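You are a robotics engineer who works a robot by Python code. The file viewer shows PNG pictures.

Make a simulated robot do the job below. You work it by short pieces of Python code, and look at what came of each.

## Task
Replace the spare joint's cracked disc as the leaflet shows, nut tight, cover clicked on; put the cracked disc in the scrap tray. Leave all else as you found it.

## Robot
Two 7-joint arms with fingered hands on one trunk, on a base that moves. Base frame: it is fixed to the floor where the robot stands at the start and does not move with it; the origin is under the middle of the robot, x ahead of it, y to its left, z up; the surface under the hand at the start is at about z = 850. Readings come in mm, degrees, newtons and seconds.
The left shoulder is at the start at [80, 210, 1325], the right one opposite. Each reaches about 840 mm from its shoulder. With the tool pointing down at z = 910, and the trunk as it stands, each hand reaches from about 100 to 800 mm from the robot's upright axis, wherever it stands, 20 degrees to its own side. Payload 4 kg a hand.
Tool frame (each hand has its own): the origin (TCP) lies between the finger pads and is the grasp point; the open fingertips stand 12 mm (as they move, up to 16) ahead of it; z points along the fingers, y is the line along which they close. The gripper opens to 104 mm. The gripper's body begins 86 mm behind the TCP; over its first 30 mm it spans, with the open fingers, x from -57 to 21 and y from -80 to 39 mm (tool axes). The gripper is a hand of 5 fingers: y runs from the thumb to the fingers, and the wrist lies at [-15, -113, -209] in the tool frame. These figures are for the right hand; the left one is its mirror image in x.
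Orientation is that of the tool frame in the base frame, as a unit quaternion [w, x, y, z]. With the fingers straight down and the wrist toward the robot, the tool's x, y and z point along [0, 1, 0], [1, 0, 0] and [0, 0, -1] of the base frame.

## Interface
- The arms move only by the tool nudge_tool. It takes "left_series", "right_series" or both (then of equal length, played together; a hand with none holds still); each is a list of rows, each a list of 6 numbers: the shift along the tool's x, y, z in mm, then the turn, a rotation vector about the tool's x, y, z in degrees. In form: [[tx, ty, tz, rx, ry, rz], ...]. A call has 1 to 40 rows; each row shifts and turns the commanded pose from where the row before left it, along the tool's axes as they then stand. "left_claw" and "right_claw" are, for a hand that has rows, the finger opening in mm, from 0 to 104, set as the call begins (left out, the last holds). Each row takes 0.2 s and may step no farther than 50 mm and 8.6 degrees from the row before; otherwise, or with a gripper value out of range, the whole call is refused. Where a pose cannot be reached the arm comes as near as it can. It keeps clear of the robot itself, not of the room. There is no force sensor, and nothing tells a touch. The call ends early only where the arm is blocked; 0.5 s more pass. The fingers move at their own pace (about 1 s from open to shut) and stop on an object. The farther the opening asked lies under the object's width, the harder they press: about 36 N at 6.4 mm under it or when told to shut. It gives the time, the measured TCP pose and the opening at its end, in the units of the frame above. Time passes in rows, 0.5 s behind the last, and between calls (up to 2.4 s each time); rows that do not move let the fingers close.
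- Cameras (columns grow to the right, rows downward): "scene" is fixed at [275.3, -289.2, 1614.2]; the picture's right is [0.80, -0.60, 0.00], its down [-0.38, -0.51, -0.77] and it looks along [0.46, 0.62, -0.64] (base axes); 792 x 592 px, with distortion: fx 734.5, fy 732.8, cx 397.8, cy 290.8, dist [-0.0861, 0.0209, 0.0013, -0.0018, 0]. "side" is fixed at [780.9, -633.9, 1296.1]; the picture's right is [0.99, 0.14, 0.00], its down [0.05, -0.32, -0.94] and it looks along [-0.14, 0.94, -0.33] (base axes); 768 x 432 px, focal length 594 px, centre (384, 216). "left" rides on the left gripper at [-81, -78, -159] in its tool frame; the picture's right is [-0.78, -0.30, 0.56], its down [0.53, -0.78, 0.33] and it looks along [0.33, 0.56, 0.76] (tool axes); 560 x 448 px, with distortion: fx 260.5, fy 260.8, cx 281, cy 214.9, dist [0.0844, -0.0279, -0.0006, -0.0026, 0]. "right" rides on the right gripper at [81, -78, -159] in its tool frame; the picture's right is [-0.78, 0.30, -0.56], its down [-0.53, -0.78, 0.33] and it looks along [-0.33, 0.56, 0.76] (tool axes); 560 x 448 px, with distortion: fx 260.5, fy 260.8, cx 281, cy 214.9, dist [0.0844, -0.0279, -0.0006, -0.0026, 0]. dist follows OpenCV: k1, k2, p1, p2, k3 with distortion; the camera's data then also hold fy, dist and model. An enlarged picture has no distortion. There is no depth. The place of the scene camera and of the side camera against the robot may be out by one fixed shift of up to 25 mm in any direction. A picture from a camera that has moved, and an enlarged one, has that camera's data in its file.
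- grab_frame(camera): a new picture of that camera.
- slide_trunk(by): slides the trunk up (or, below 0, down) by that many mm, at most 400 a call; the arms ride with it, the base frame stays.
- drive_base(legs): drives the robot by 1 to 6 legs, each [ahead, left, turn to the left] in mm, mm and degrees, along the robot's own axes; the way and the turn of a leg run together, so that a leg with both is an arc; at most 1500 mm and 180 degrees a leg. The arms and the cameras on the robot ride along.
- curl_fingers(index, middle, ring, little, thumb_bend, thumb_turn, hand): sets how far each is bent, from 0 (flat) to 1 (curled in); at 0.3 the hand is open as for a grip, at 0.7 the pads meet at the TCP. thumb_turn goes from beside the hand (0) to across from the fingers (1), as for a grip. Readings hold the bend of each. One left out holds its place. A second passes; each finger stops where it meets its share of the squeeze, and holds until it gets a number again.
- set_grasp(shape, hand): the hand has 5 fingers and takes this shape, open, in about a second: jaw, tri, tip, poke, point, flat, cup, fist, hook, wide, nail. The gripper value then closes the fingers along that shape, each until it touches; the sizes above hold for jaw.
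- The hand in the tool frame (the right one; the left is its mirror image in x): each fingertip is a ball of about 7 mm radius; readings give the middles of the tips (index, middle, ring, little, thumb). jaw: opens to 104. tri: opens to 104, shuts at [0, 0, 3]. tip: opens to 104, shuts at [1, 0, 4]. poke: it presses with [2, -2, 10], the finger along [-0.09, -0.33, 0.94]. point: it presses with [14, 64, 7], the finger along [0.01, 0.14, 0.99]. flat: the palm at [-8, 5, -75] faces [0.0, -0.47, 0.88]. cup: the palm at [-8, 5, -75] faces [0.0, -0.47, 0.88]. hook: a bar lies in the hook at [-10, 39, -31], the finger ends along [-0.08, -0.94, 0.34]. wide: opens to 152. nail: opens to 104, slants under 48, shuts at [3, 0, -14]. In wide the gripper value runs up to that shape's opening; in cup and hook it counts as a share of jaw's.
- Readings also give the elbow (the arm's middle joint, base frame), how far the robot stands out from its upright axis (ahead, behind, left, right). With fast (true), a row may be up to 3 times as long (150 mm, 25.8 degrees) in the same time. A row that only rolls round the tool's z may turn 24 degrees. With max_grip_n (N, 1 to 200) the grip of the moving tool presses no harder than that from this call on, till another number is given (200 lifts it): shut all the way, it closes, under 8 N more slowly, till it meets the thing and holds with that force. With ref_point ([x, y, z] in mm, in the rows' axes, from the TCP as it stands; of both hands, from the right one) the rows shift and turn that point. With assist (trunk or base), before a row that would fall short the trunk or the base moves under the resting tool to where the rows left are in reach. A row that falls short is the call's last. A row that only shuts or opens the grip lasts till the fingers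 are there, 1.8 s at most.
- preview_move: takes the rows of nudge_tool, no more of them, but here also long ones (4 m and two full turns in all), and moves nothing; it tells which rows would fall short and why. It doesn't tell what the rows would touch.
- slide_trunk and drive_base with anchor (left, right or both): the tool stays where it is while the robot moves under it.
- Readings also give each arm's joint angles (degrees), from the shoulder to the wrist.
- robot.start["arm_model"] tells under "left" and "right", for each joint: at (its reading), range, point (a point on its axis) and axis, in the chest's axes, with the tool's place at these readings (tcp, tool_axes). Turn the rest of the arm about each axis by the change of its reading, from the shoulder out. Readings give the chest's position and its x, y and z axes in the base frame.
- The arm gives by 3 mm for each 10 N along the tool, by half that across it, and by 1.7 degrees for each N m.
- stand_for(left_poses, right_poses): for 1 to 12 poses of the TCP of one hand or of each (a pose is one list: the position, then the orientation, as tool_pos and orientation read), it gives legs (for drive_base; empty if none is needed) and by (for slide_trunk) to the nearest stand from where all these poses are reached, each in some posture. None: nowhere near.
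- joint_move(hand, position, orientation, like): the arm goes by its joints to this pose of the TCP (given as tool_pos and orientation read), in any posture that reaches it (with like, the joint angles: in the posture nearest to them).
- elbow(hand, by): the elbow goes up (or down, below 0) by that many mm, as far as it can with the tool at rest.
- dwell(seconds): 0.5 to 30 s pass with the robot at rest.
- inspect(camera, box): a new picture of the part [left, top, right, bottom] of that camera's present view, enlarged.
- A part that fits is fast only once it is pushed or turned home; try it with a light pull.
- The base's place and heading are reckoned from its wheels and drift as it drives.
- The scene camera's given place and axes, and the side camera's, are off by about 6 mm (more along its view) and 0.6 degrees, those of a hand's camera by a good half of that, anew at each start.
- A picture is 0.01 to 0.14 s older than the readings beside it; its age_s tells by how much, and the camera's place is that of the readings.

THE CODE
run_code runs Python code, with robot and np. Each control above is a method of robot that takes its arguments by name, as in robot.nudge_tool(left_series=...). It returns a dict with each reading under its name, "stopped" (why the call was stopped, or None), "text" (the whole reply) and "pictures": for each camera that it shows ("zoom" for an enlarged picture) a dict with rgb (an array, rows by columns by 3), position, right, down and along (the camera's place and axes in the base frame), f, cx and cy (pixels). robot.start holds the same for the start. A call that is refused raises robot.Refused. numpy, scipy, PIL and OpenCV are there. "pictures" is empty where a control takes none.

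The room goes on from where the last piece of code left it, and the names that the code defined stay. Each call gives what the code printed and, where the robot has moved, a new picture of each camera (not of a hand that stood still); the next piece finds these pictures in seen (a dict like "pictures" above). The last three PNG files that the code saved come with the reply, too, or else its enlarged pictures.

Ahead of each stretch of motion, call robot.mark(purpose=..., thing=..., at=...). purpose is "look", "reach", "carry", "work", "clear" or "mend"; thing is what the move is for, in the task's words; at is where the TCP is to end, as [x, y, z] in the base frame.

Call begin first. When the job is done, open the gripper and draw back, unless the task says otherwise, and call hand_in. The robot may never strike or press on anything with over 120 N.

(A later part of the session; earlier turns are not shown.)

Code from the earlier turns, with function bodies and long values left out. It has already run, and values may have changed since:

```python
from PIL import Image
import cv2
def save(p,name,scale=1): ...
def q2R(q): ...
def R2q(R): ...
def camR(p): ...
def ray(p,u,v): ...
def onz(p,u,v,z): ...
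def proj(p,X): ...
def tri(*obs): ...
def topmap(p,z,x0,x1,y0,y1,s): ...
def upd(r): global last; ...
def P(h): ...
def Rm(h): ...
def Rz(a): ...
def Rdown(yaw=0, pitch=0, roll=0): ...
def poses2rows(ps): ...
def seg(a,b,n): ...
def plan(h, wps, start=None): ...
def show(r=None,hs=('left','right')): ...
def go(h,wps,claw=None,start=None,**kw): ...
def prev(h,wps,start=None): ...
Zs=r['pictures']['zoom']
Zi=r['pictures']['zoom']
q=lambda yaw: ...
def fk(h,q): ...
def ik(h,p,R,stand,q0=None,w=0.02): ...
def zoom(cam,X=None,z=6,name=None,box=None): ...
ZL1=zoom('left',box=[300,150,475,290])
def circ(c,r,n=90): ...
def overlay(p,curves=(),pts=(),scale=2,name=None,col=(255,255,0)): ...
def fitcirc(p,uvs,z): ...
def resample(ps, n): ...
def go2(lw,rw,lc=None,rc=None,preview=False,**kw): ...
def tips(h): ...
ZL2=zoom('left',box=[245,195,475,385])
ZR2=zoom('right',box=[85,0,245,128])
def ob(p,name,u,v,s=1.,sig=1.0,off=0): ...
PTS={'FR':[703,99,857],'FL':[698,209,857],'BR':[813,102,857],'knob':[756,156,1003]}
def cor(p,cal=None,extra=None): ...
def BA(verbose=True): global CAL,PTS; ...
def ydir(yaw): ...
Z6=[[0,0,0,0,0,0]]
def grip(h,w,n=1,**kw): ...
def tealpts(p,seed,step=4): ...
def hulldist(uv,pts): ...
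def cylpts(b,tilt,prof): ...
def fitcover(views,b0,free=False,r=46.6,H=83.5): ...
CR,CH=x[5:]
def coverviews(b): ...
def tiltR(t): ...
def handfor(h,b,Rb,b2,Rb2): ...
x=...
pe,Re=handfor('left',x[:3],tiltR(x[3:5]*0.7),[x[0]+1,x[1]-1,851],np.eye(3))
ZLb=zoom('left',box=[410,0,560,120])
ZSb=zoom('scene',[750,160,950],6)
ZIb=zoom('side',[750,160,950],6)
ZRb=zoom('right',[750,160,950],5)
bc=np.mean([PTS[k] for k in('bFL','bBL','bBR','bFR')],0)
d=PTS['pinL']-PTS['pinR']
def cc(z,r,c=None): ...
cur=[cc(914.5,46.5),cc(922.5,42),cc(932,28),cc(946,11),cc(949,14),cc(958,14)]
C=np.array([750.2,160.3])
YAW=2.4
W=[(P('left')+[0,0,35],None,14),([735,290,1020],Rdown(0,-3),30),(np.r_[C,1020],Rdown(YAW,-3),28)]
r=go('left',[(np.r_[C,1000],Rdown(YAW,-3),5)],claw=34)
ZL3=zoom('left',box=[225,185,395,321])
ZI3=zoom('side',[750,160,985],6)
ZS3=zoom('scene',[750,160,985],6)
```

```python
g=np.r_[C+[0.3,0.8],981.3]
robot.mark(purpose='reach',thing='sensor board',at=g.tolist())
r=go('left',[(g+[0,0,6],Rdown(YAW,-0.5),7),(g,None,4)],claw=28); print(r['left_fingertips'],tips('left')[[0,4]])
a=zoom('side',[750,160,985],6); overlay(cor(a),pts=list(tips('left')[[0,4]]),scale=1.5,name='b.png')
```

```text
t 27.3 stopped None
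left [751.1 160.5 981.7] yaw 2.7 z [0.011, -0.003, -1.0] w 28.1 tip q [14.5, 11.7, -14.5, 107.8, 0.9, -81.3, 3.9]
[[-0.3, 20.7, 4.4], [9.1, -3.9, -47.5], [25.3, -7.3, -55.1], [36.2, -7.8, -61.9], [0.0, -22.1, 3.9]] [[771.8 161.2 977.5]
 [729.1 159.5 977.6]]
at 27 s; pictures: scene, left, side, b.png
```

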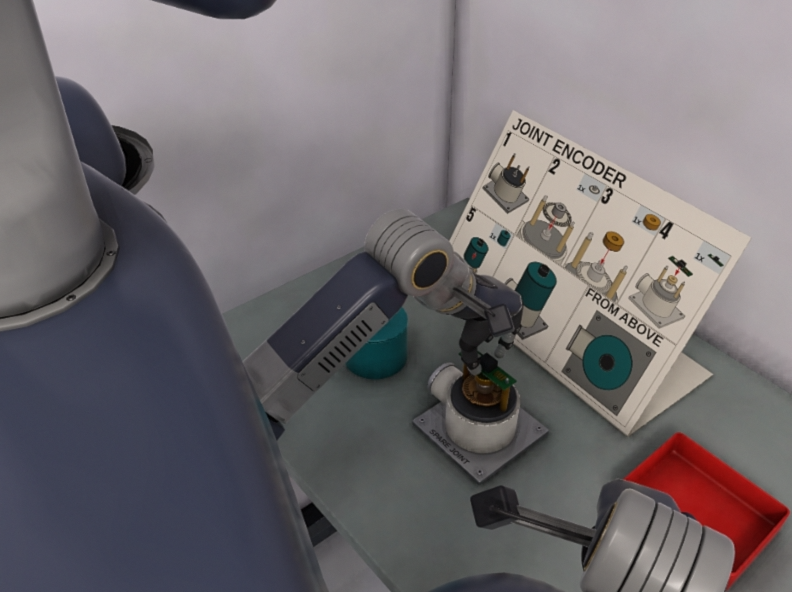

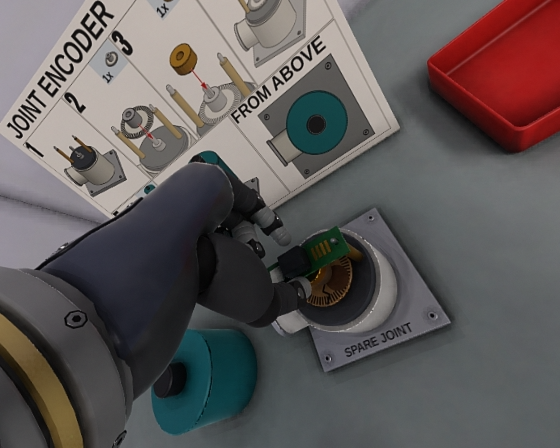

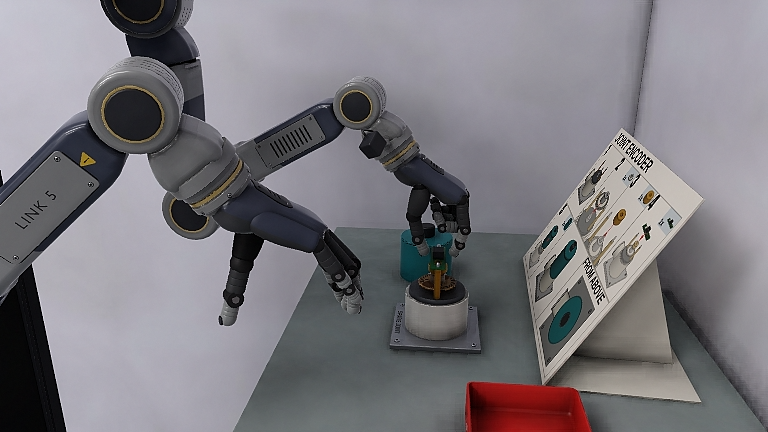

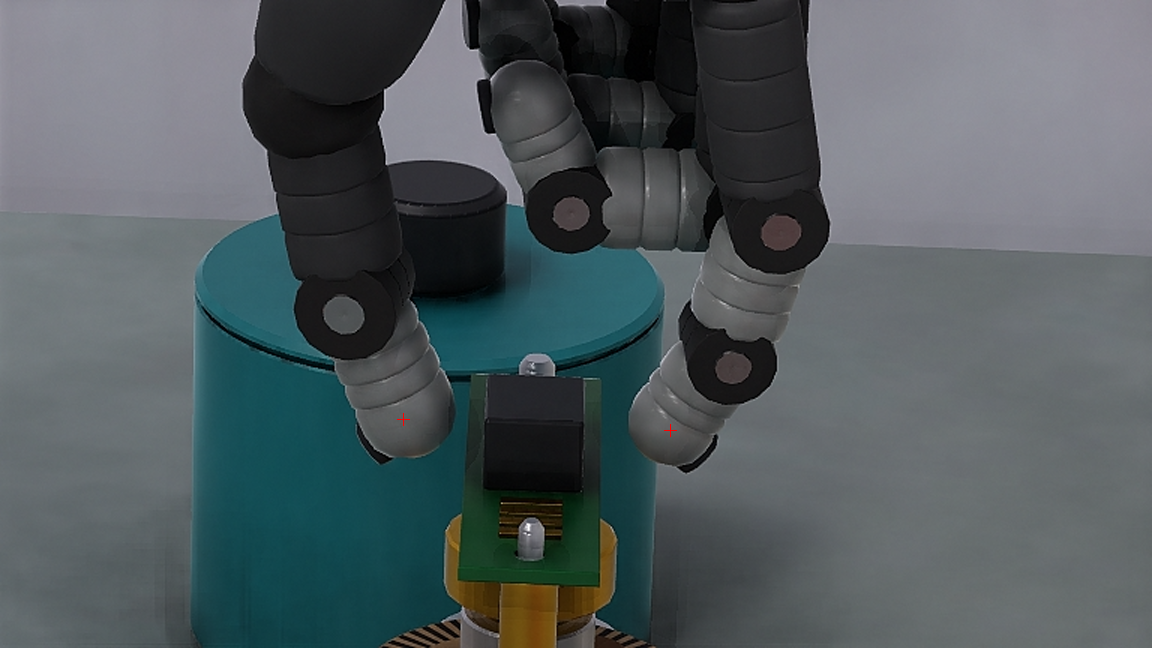

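```python
r=grip('left',0,1,max_grip_n=14)
GB=(P('left'),Rm('left'))
ZB0=zoom('left',box=[250,205,365,297]); ZB0s=zoom('side',[750,160,985],6)
robot.mark(purpose='work',thing='sensor board',at=(P('left')+[0,0,12]).tolist())
r=go('left',[(P('left')+[0,0,12],None,2)]); print(r['left_fingertips'])
ZB1=zoom('left',box=[250,205,365,297]); Image.fromarray(np.hstack([ZB0['rgb'],ZB1['rgb']])).save('a.png')
a=zoom('side',[750,160,985],6); Image.fromarray(np.hstack([ZB0s['rgb'][:,150:600],a['rgb'][:,150:600]])).save('b.png')
b=zoom('scene',[750,160,975],6,'c.png')
```

```text
t 29.0 stopped None
left [751.  160.4 981.7] yaw 2.7 z [0.011, -0.003, -1.0] w 11.6 tip q [14.5, 11.7, -14.5, 107.8, 0.9, -81.3, 3.9]
[[-1.0, 11.6, 3.9], [9.2, -3.3, -52.9], [-0.5, -12.9, 3.3]]
t 30.5 stopped None
left [751.1 160.4 994.6] yaw 2.8 z [0.014, -0.005, -1.0] w 11.4 tip q [14.4, 13.0, -14.5, 109.0, 1.1, -83.8, 4.1]
[[-1.0, 11.6, 3.9], [9.0, -2.4, -59.4], [24.7, -4.5, -65.0], [37.2, -4.8, -70.0], [-0.5, -12.9, 3.3]]
at 30 s; pictures: scene, left, side, a.png, b.png, c.png
```

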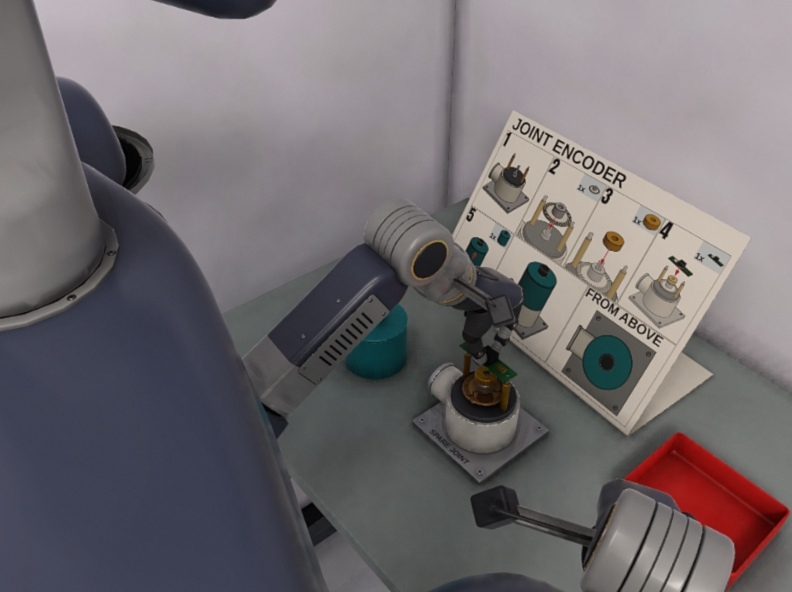

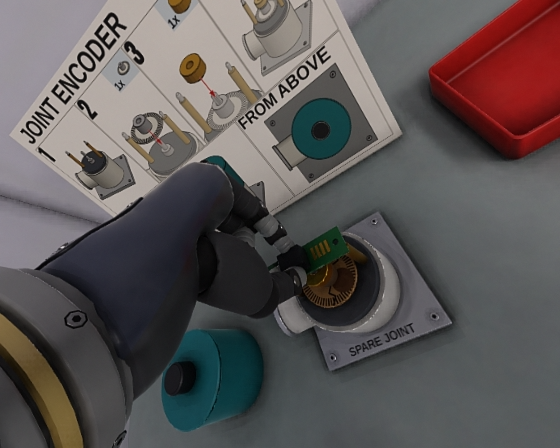

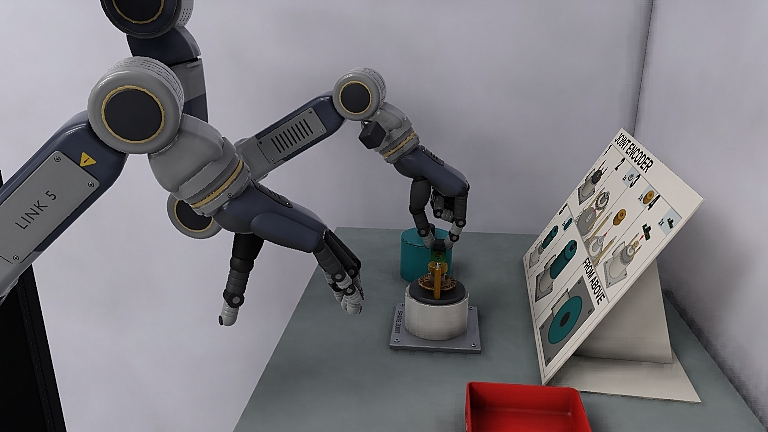

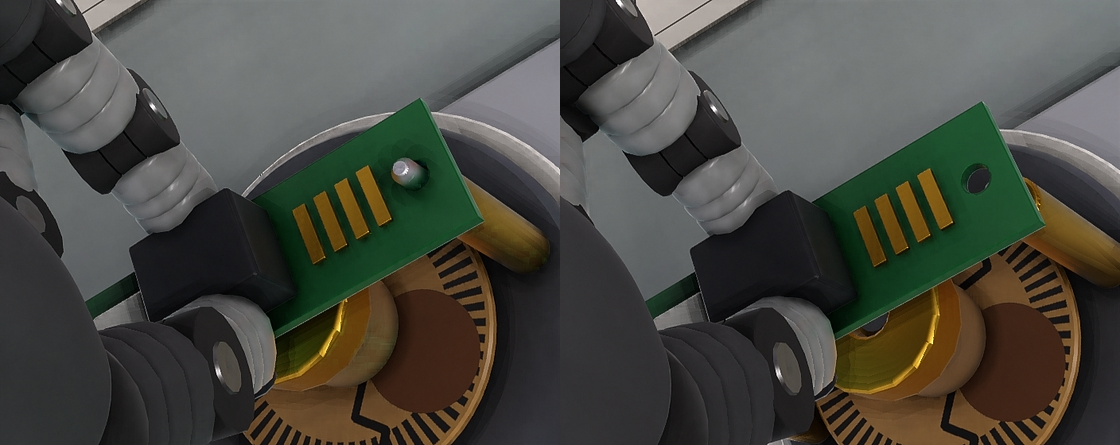

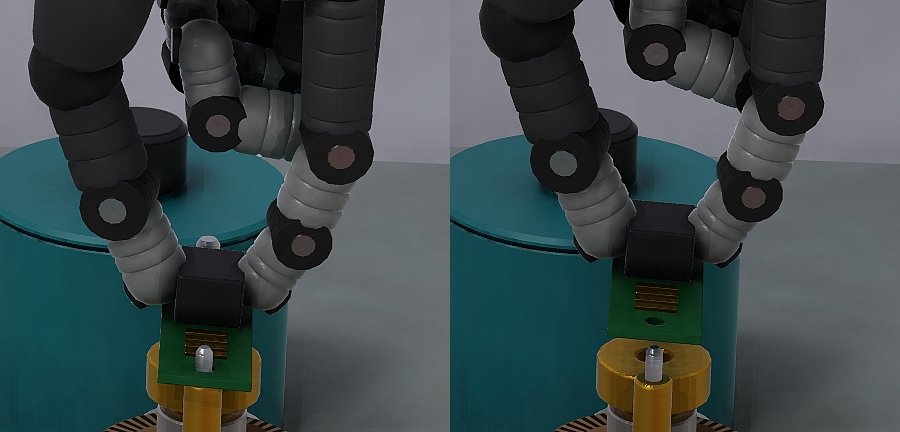

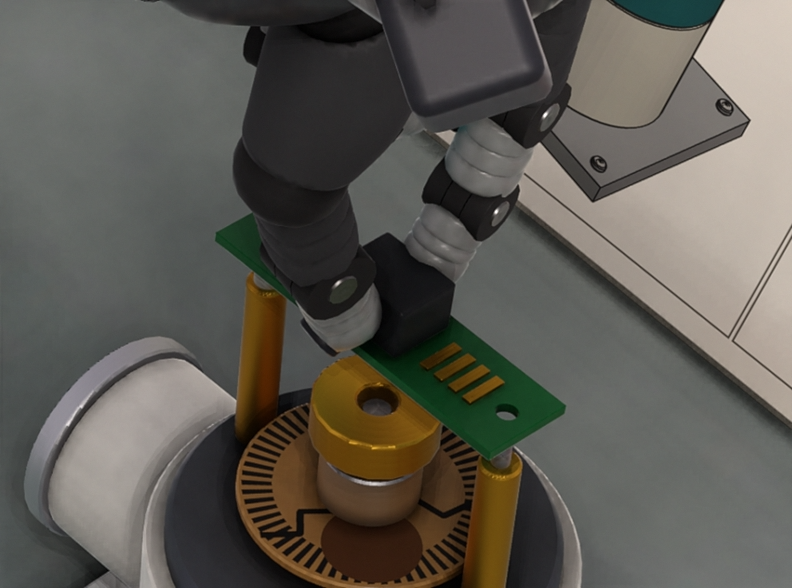

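```python
V=[zoom('scene',[718,358,895],4),zoom('left',[718,358,895],2.8)]
x=fitcover(V,[718,358,852],r=CR,H=CH); COVT=x.copy()
x0_=fitcover([Zs,Zi,ZL1,ZL2,ZR2],[750,160,914],r=CR,H=CH); COV0=x0_.copy()
BP=np.array([625,190.])
W=[(P('left')+[-3,0,14],None,8),([690,172,1003],None,22),(np.r_[BP+[12,-3],950],None,26),(np.r_[BP,905],None,24),(np.r_[BP,875],Rdown(YAW,-0.5),12)]
r=prev('left',W)
if 'every row is in reach' in r['text']:
    robot.mark(purpose='carry',thing='sensor board',at=np.r_[BP,866].tolist())
    r=go('left',W)
    a=zoom('side',np.r_[BP,865],6,'a.png'); b=zoom('scene',np.r_[BP,865],6,'b.png'); ZB2=zoom('left',box=[250,205,365,297],name='c.png')
```

```text
bottom [719.6 358.1 848.1] tilt [-0.96, 1.58] [] med 0.61
bottom [749.4 159.9 914.3] tilt [-0.23, 0.64] [] med 0.45
13 every row is in reach
left fingertips at the last pose, as now bent (base frame): [[638.0, 190.0, 870.0], [623.0, 199.0, 933.0], [619.0, 215.0, 939.0], [618.0, 227.0, 944.0], [613.0, 190.0, 871.0]]
t 33.4 stopped None
left [625.7 192.2 874.8] yaw 2.4 z [0.008, 0.003, -1.0] w 11.2 tip q [24.0, -21.7, -7.8, 113.3, 7.5, -55.7, -17.4]
at 33 s; pictures: scene, left, side, a.png, b.png, c.png
```

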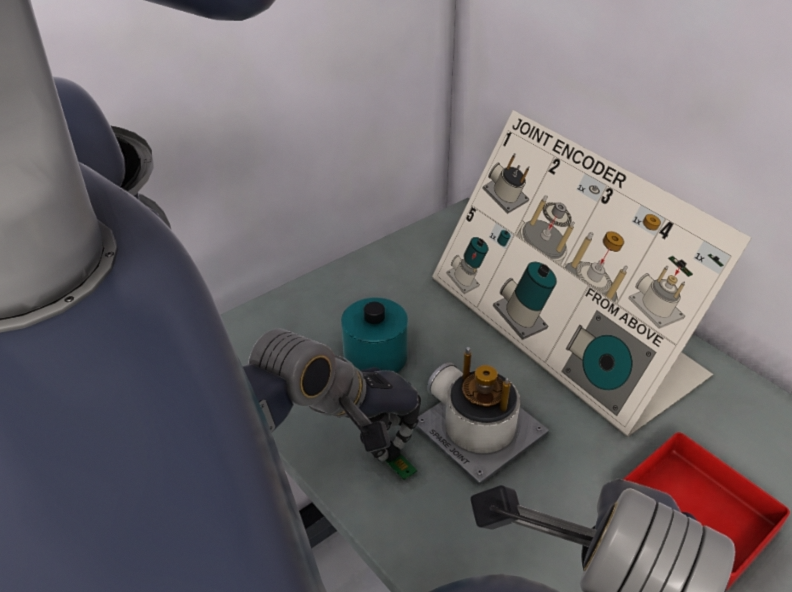

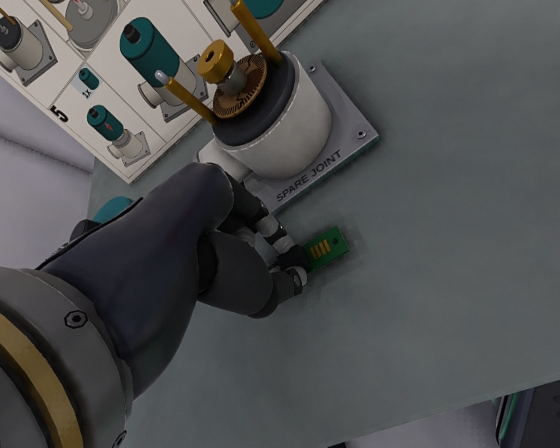

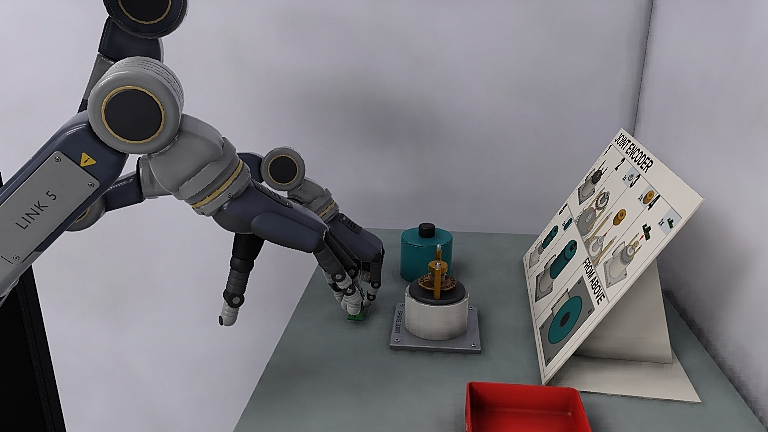

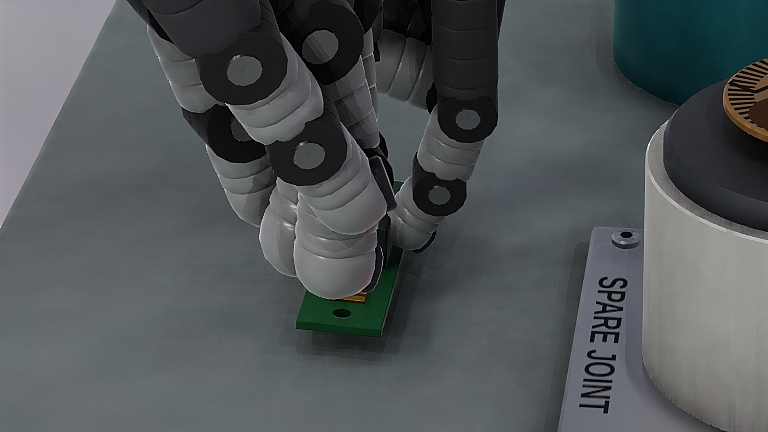

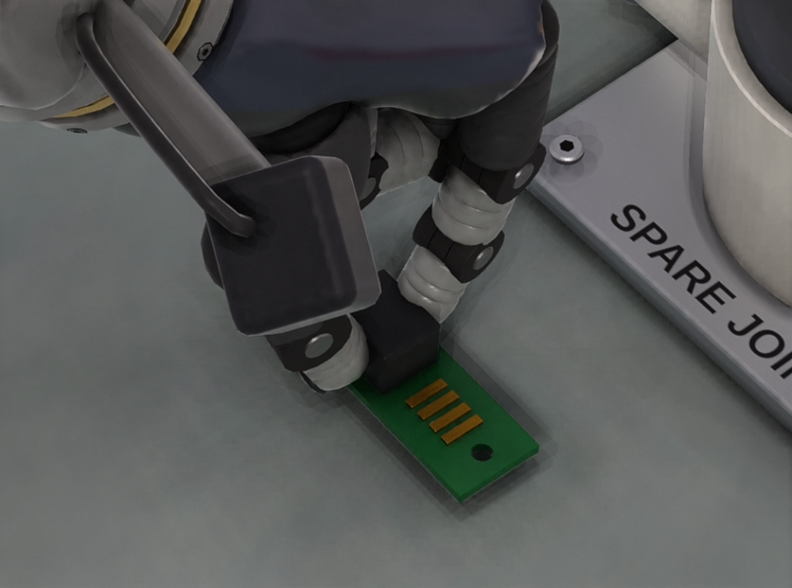

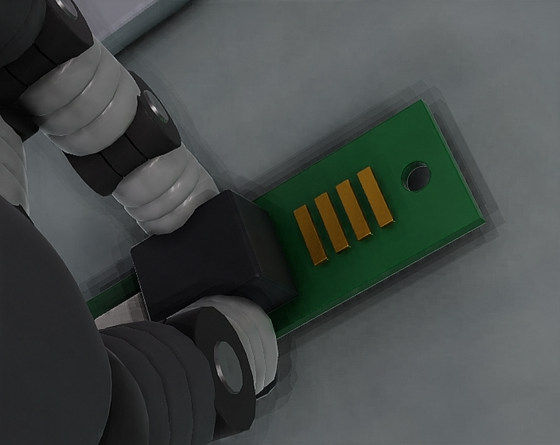

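```python
r=go('left',[(P('left')-[0,0,10.3],None,3)])
GB2=(P('left'),Rm('left'))
ZB3=zoom('left',box=[250,205,365,297])
robot.mark(purpose='clear',thing='sensor board',at=P('left').tolist())
r=grip('left',32,1)
ZB4=zoom('left',box=[250,205,365,297])
Image.fromarray(np.hstack([ZB3['rgb'],ZB4['rgb']])).save('a.png')
ZLn=zoom('left',[750,160,950],4.2); save(ZLn,'b.png',2)
ZSn=zoom('scene',[750,160,950],6); ZIn=zoom('side',[750,160,950],6); ZRn=zoom('right',[750,160,950],6)
Image.fromarray(np.vstack([cv2.resize(ZSn['rgb'][120:520,150:650],None,fx=2,fy=2,interpolation=cv2.INTER_CUBIC),cv2.resize(ZIn['rgb'][80:400,110:610],None,fx=2,fy=2,interpolation=cv2.INTER_CUBIC)])).save('c.png')
```

```text
t 34.7 stopped None
left [625.6 191.3 864. ] yaw 2.3 z [0.007, 0.004, -1.0] w 11.2 tip q [23.9, -21.7, -7.7, 111.6, 7.7, -53.8, -17.8]
t 36.3 stopped None
left [625.3 191.1 863.6] yaw 2.3 z [0.006, 0.003, -1.0] w 30.8 tip q [23.9, -21.8, -7.7, 111.5, 7.6, -53.7, -17.7]
[[-0.6, 22.7, 4.4], [7.8, -2.6, -49.4], [0.1, -24.1, 2.8]]
at 36 s; pictures: scene, left, side, a.png, b.png, c.png
```

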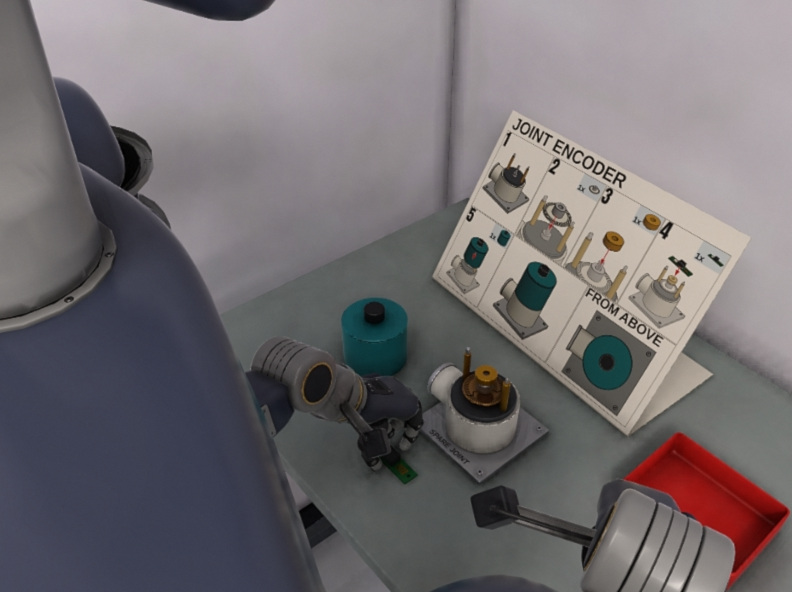

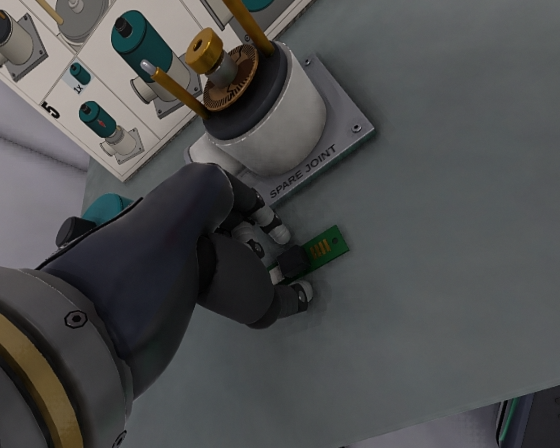

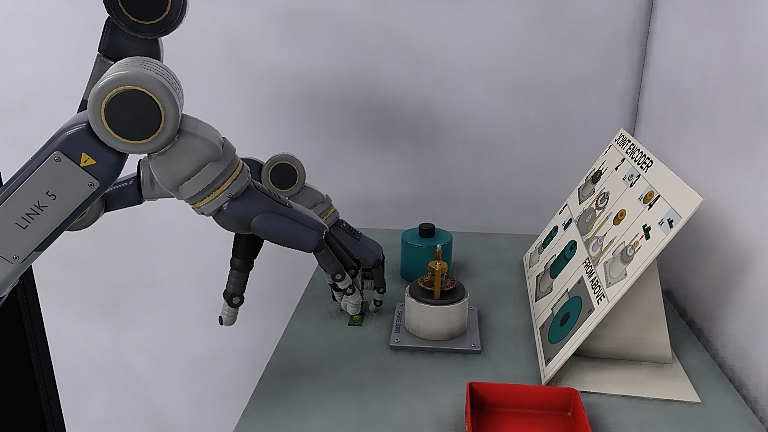

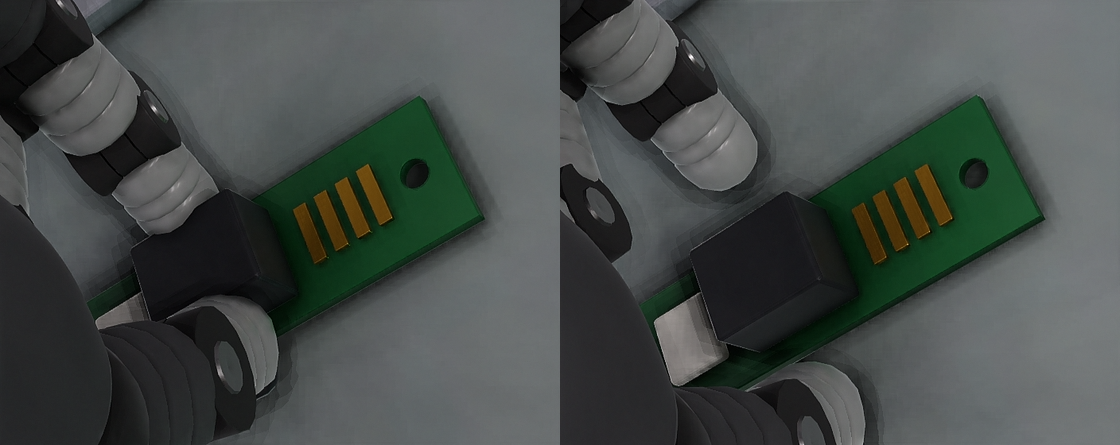

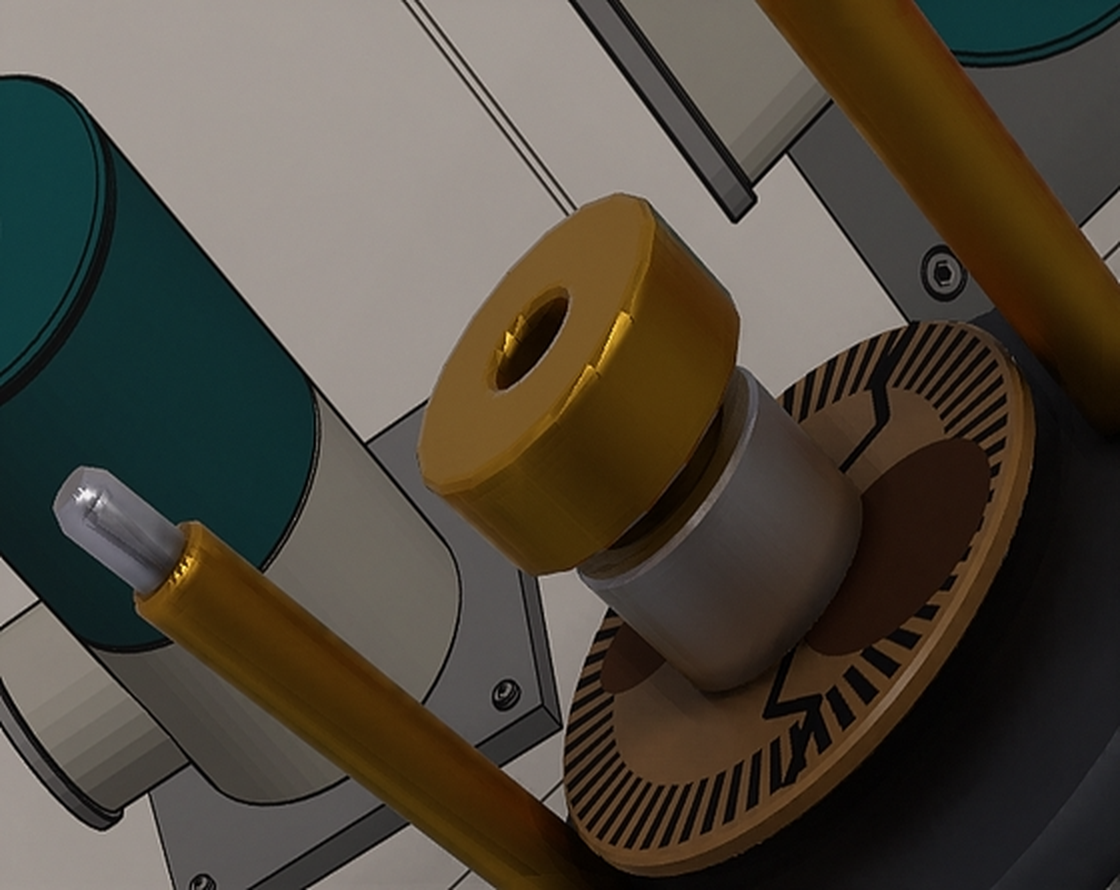

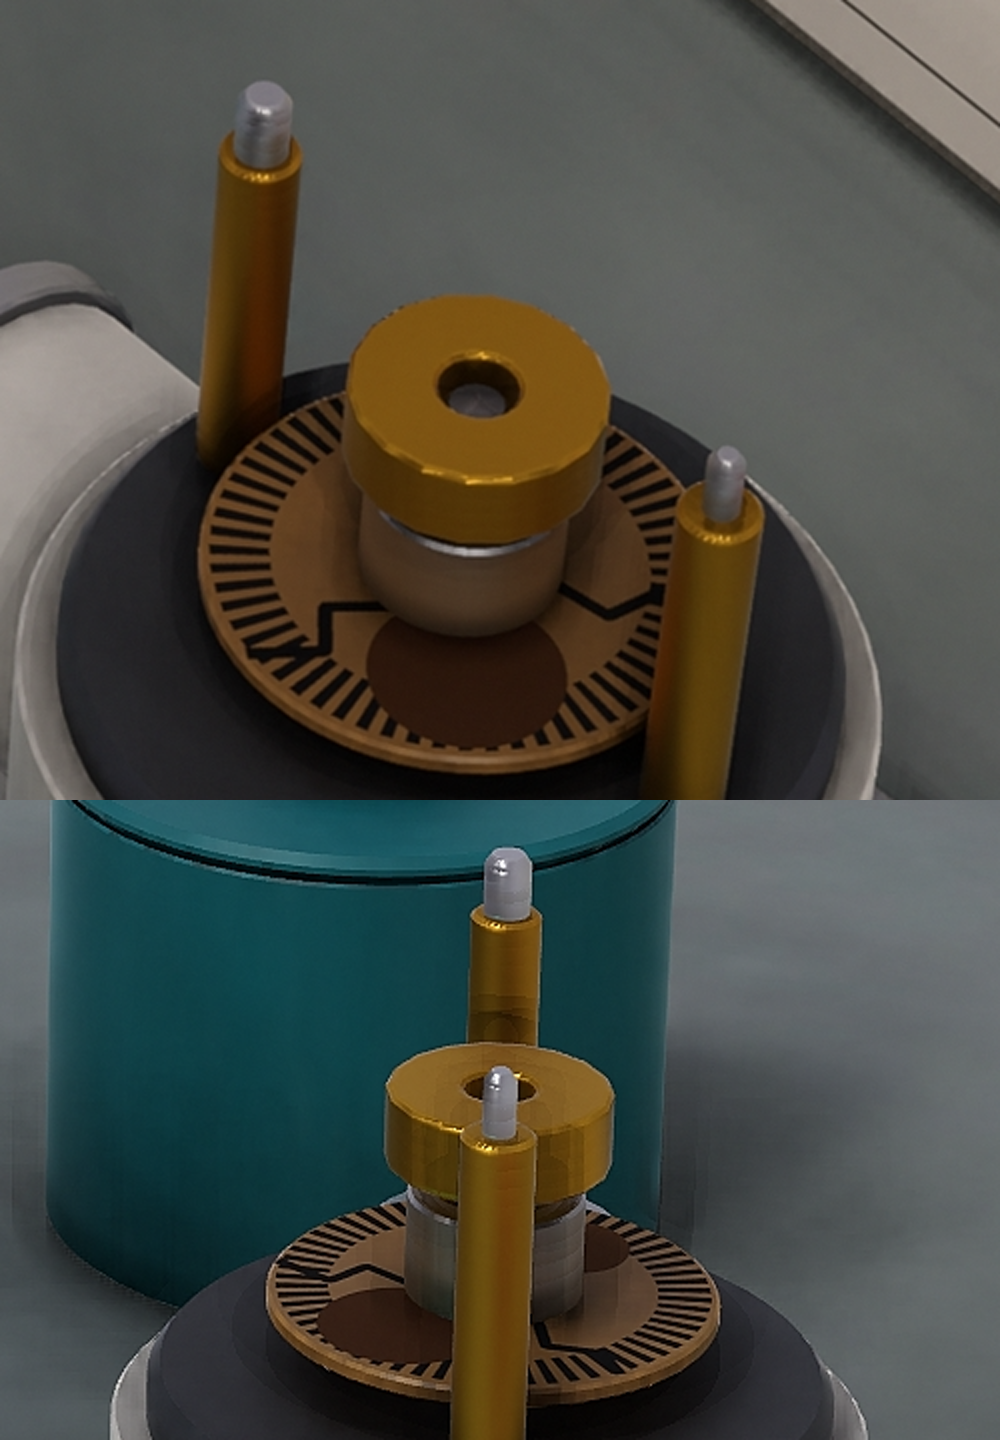

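```python
ob(ZLn,'nut',528,338,2,1.5); ob(ZLn,'pinL',70,490,2,3); ob(ZSn,'nut',389.8,312.3); ob(ZIn,'nut',359.3,223.3,1,1.5)
ob(ZL3,'pinR',771,411,2,1.5);ob(ZL3,'bBR',797,324,2,1.5);ob(ZL3,'bFR',881,479,2,1.5);ob(ZL3,'kBL',431,515,2,1.5);ob(ZL3,'kBR',553,440,2,1.5);ob(ZL3,'BR',1001,273,2,1)
BA(); C=PTS['nut'][:2].copy()
cur=[cc(PTS['nut'][2]-0.7,14),cc(948.5,14),cc(944.5,11),cc(930.5,11),cc(930.5,27.5),cc(944.5,8.5)]
overlay(cor(ZLn),cur,name='a.png')
```

```text
scene [-1.48, -6.68, -0.09, 0.29, 0.28, 0.39]
side [3.78, -13.09, -12.33, -0.21, 0.12, 0.11]
left [-3.87, 1.62, -3.08, -0.43, 0.07, 0.23]
right [0.91, 2.45, -3.83, 0.08, 0.16, -0.18]
BR [807.2 107.3 860.9] +- [0.8 0.7 1.2]
FL [692.3 212.8 861.4] +- [0.7 0.9 1.3]
FR [697.  102.8 861. ] +- [0.7 0.7 1.2]
bBL [759.3 200.8 969.5] +- [0.5 0.5 0.6]
bBR [762.8 120.6 969.4] +- [0.5 0.5 0.6]
bFL [737.7 199.7 969.6] +- [0.5 0.5 0.6]
bFR [741.  119.6 969.4] +- [0.4 0.5 0.6]
kBL [757.6 169.8 982.1] +- [0.4 0.6 0.6]
kBR [758.5 150.7 982.1] +- [0.4 0.5 0.6]
kFL [742.1 169.5 981.7] +- [0.5 0.6 0.6]
kFR [743.  149.7 982.1] +- [0.4 0.5 0.6]
knob [ 750.4  160.3 1009.5] +- [0.4 0.5 0.6]
nut [750.3 160.2 958.2] +- [0.5 0.5 0.6]
pinL [749.  194.5 975. ] +- [0.5 0.5 0.6]
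pinR [751.7 126.5 975.2] +- [0.4 0.5 0.6]
rms 0.46141159576159513 worst [('scene', 'tip', [-1.5, -1.1]), ('right', 'kFR', [-0.5, -1.4]), ('scene', 'tip', [1.1, 0.1]), ('scene', 'kFR', [0.9, 1.1])]
at 36 s; pictures: a.png
```

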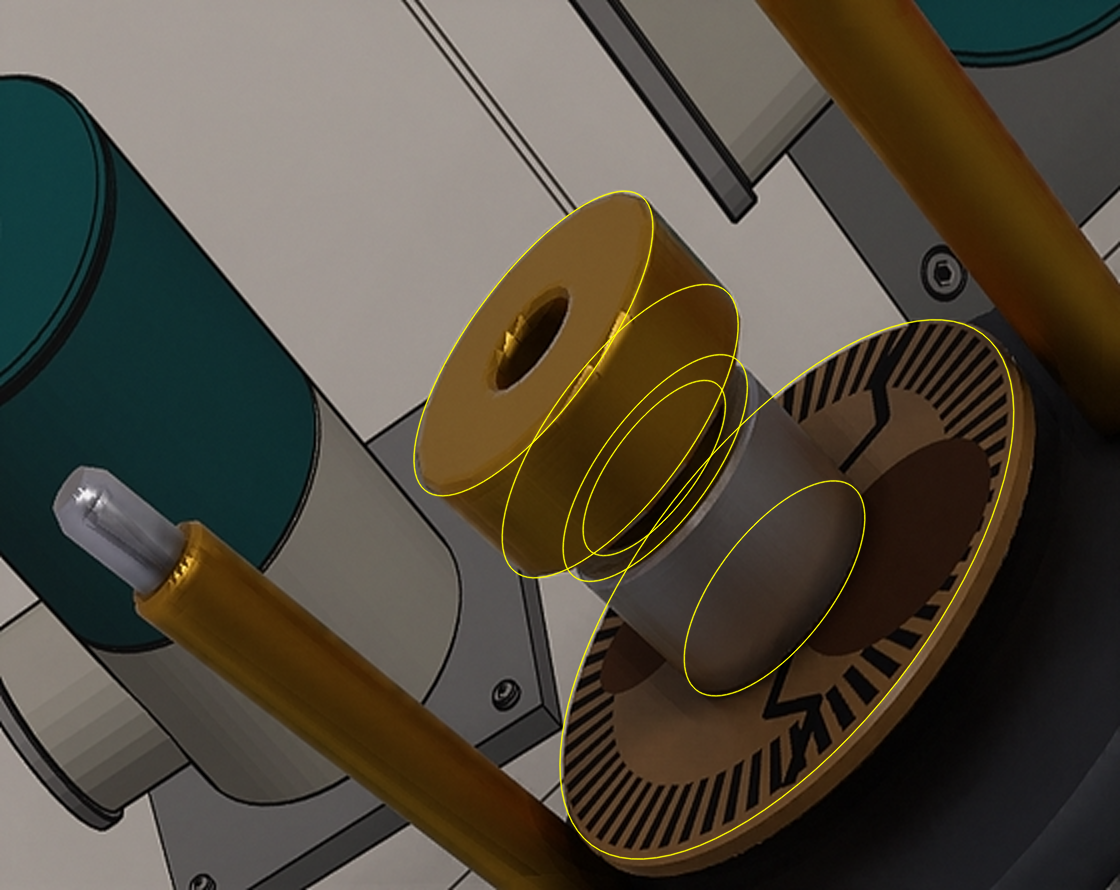

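```python
Y0,Y1=YAW-54,YAW+54
def nutpose(yaw,z):
    R=Rdown(yaw,-0.8); return np.r_[C,z]-R@np.array([-0.4,-0.2,0]),R
pn,Rn=nutpose(Y0,956.9)
W=[(P('left')+[0,0,24],None,12),([636,188,965],Rdown(-12),28),([690,175,1006],Rdown(-32),25),(pn+[-8,2,43],Rn,22),(pn+[0,0,24],None,12)]
r=prev('left',W+[(pn,None,8),nutpose(Y1,957)+(8,)])
if 'every row is in reach' in r['text']:
    robot.mark(purpose='reach',thing='nut',at=pn.tolist())
    r=go('left',W,claw=40)
    r=go('left',[(pn+[0,0,6],Rn,8),(pn,None,4)]); print(r['left_fingertips'],tips('left')[[0,4]])
    def three(X,name,tipsof=None,cur=(),zl=4.5,cams=('left','side','scene')):
        ims=[];ps=[]
        for c in cams:
            p=zoom(c,X,zl if c in('left','right') else 6); ps.append(p)
            im=overlay(cor(p),cur,pts=list(tips(tipsof)[[0,4]]) if tipsof else (),scale=1.4 if c in('left','right') else 1.4)
            H,W_=im.shape[:2]; cx,cy=W_//2,H//2
            o=np.zeros((600,600,3),np.uint8); cr=im[max(cy-300,0):cy+300,max(cx-300,0):cx+300]; o[:cr.shape[0],:cr.shape[1]]=cr; ims.append(o)
        Image.fromarray(np.hstack(ims)).save(name); return ps
    ps=three(np.r_[C,957],'a.png','left')
```

```text
31 every row is in reach
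left fingertips at the last pose, as now bent (base frame): [[764.0, 179.0, 954.0], [742.0, 161.0, 1006.0], [726.0, 167.0, 1013.0], [716.0, 172.0, 1019.0], [737.0, 140.0, 954.0]]
t 39.3 stopped None
left [750.4 159.2 980.8] yaw -51.5 z [0.003, -0.009, -1.0] w 37.6 tip q [19.9, 23.1, -5.5, 92.8, 36.3, -96.6, -55.2]
t 40.6 stopped None
left [751.3 160.8 956.4] yaw -51.6 z [0.012, -0.015, -1.0] w 37.6 tip q [20.2, 20.9, -5.4, 90.4, 36.3, -92.8, -58.3]
[[0.0, 27.6, 4.3], [8.4, -3.4, -47.1], [24.4, -7.6, -55.9], [35.7, -7.7, -62.3], [-0.3, -28.1, 2.4]] [[768.5 139.1 952.6]
 [733.6 182.6 953.5]]
at 41 s; pictures: scene, left, side, a.png
```

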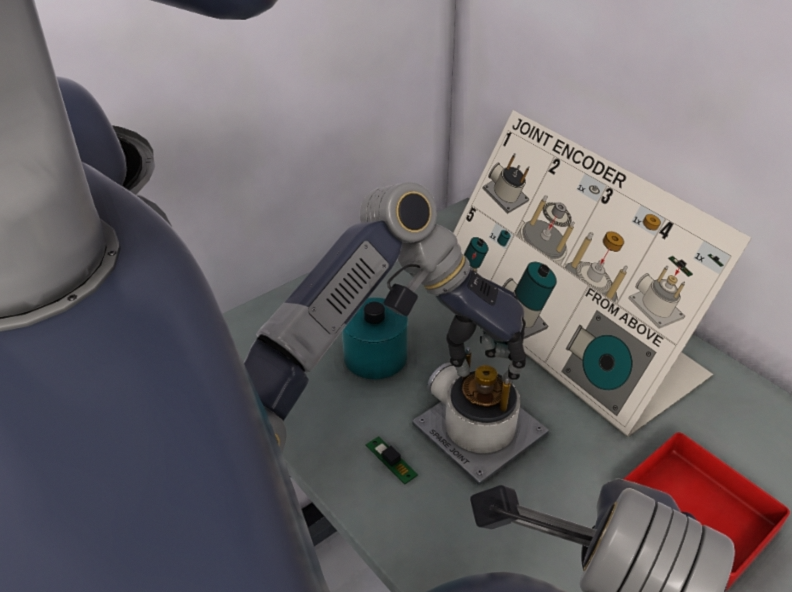

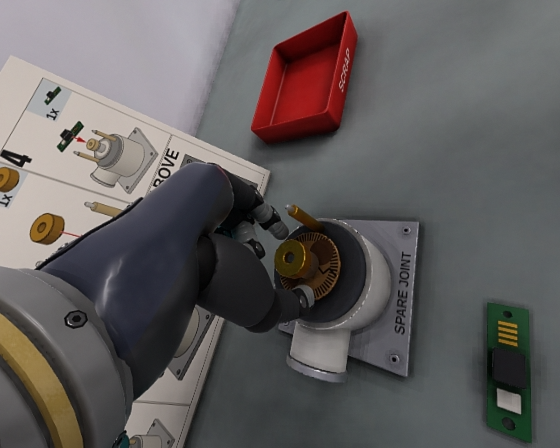

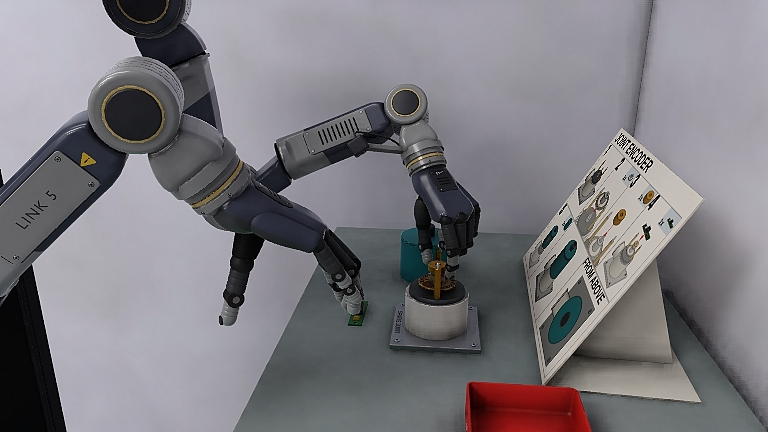

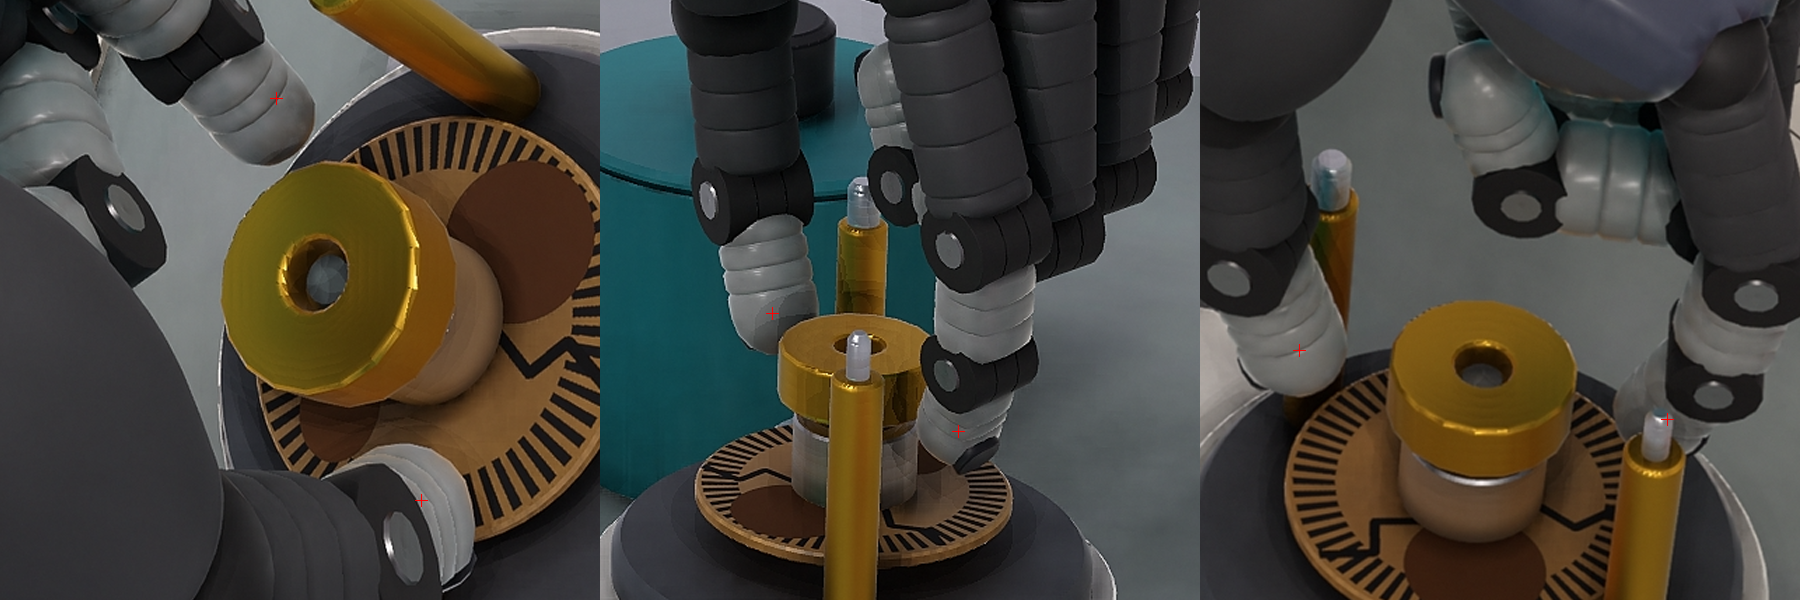

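```python
r=upd(robot.nudge_tool(left_series=[list(Rm('left').T@np.array([-0.5,-0.3,0.4]))+[0,0,0]],left_claw=0,max_grip_n=20)); 
r=upd(robot.nudge_tool(left_series=Z6)); show(r,('left',)); print(r['left_fingertips'])
N0=three(np.r_[C,957],'a.png')
def turn(h,dyaw,dz=0,step=12,about=None,**kw):
    # turn about the vertical through 'about' (default: the TCP)
    n=int(np.ceil(abs(dyaw)/step)); p0,Ra=P(h),Rm(h); c=p0 if about is None else np.r_[about[:2],p0[2]]
    ps=[(c+Rz(dyaw*i/n)@(p0-c)+[0,0,dz*i/n],Rz(dyaw*i/n)@Ra) for i in range(n+1)]
    r=upd(robot.nudge_tool(**{h+'_series':poses2rows(ps)},**kw)); show(r,(h,)); print(np.array(r[h+'_fingertips'])[[0,4]].tolist()); return r
robot.mark(purpose='work',thing='nut',at=np.r_[C,957.5].tolist())
r=turn('left',48,0.2,8)
N1=three(np.r_[C,957],'b.png')
```

```text
t 42.8 stopped None
left [750.  160.6 957.6] yaw -51.6 z [0.012, -0.015, -1.0] w 18.4 tip q [20.2, 20.9, -5.3, 90.7, 36.4, -93.0, -58.3]
[[0.2, 18.3, 4.6], [8.0, -3.5, -58.1], [24.5, -5.2, -63.7], [37.3, -5.6, -70.4], [-0.7, -16.8, 2.8]]
t 44.4 stopped None
left [749.5 160.6 957.9] yaw -3.9 z [0.021, 0.001, -1.0] w 18.4 tip q [10.2, 8.7, -7.0, 105.3, 5.1, -75.9, -6.3]
[[0.3, 17.2, 4.5], [0.0, -17.6, 2.8]]
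at 44 s; pictures: scene, left, side, a.png, b.png
```

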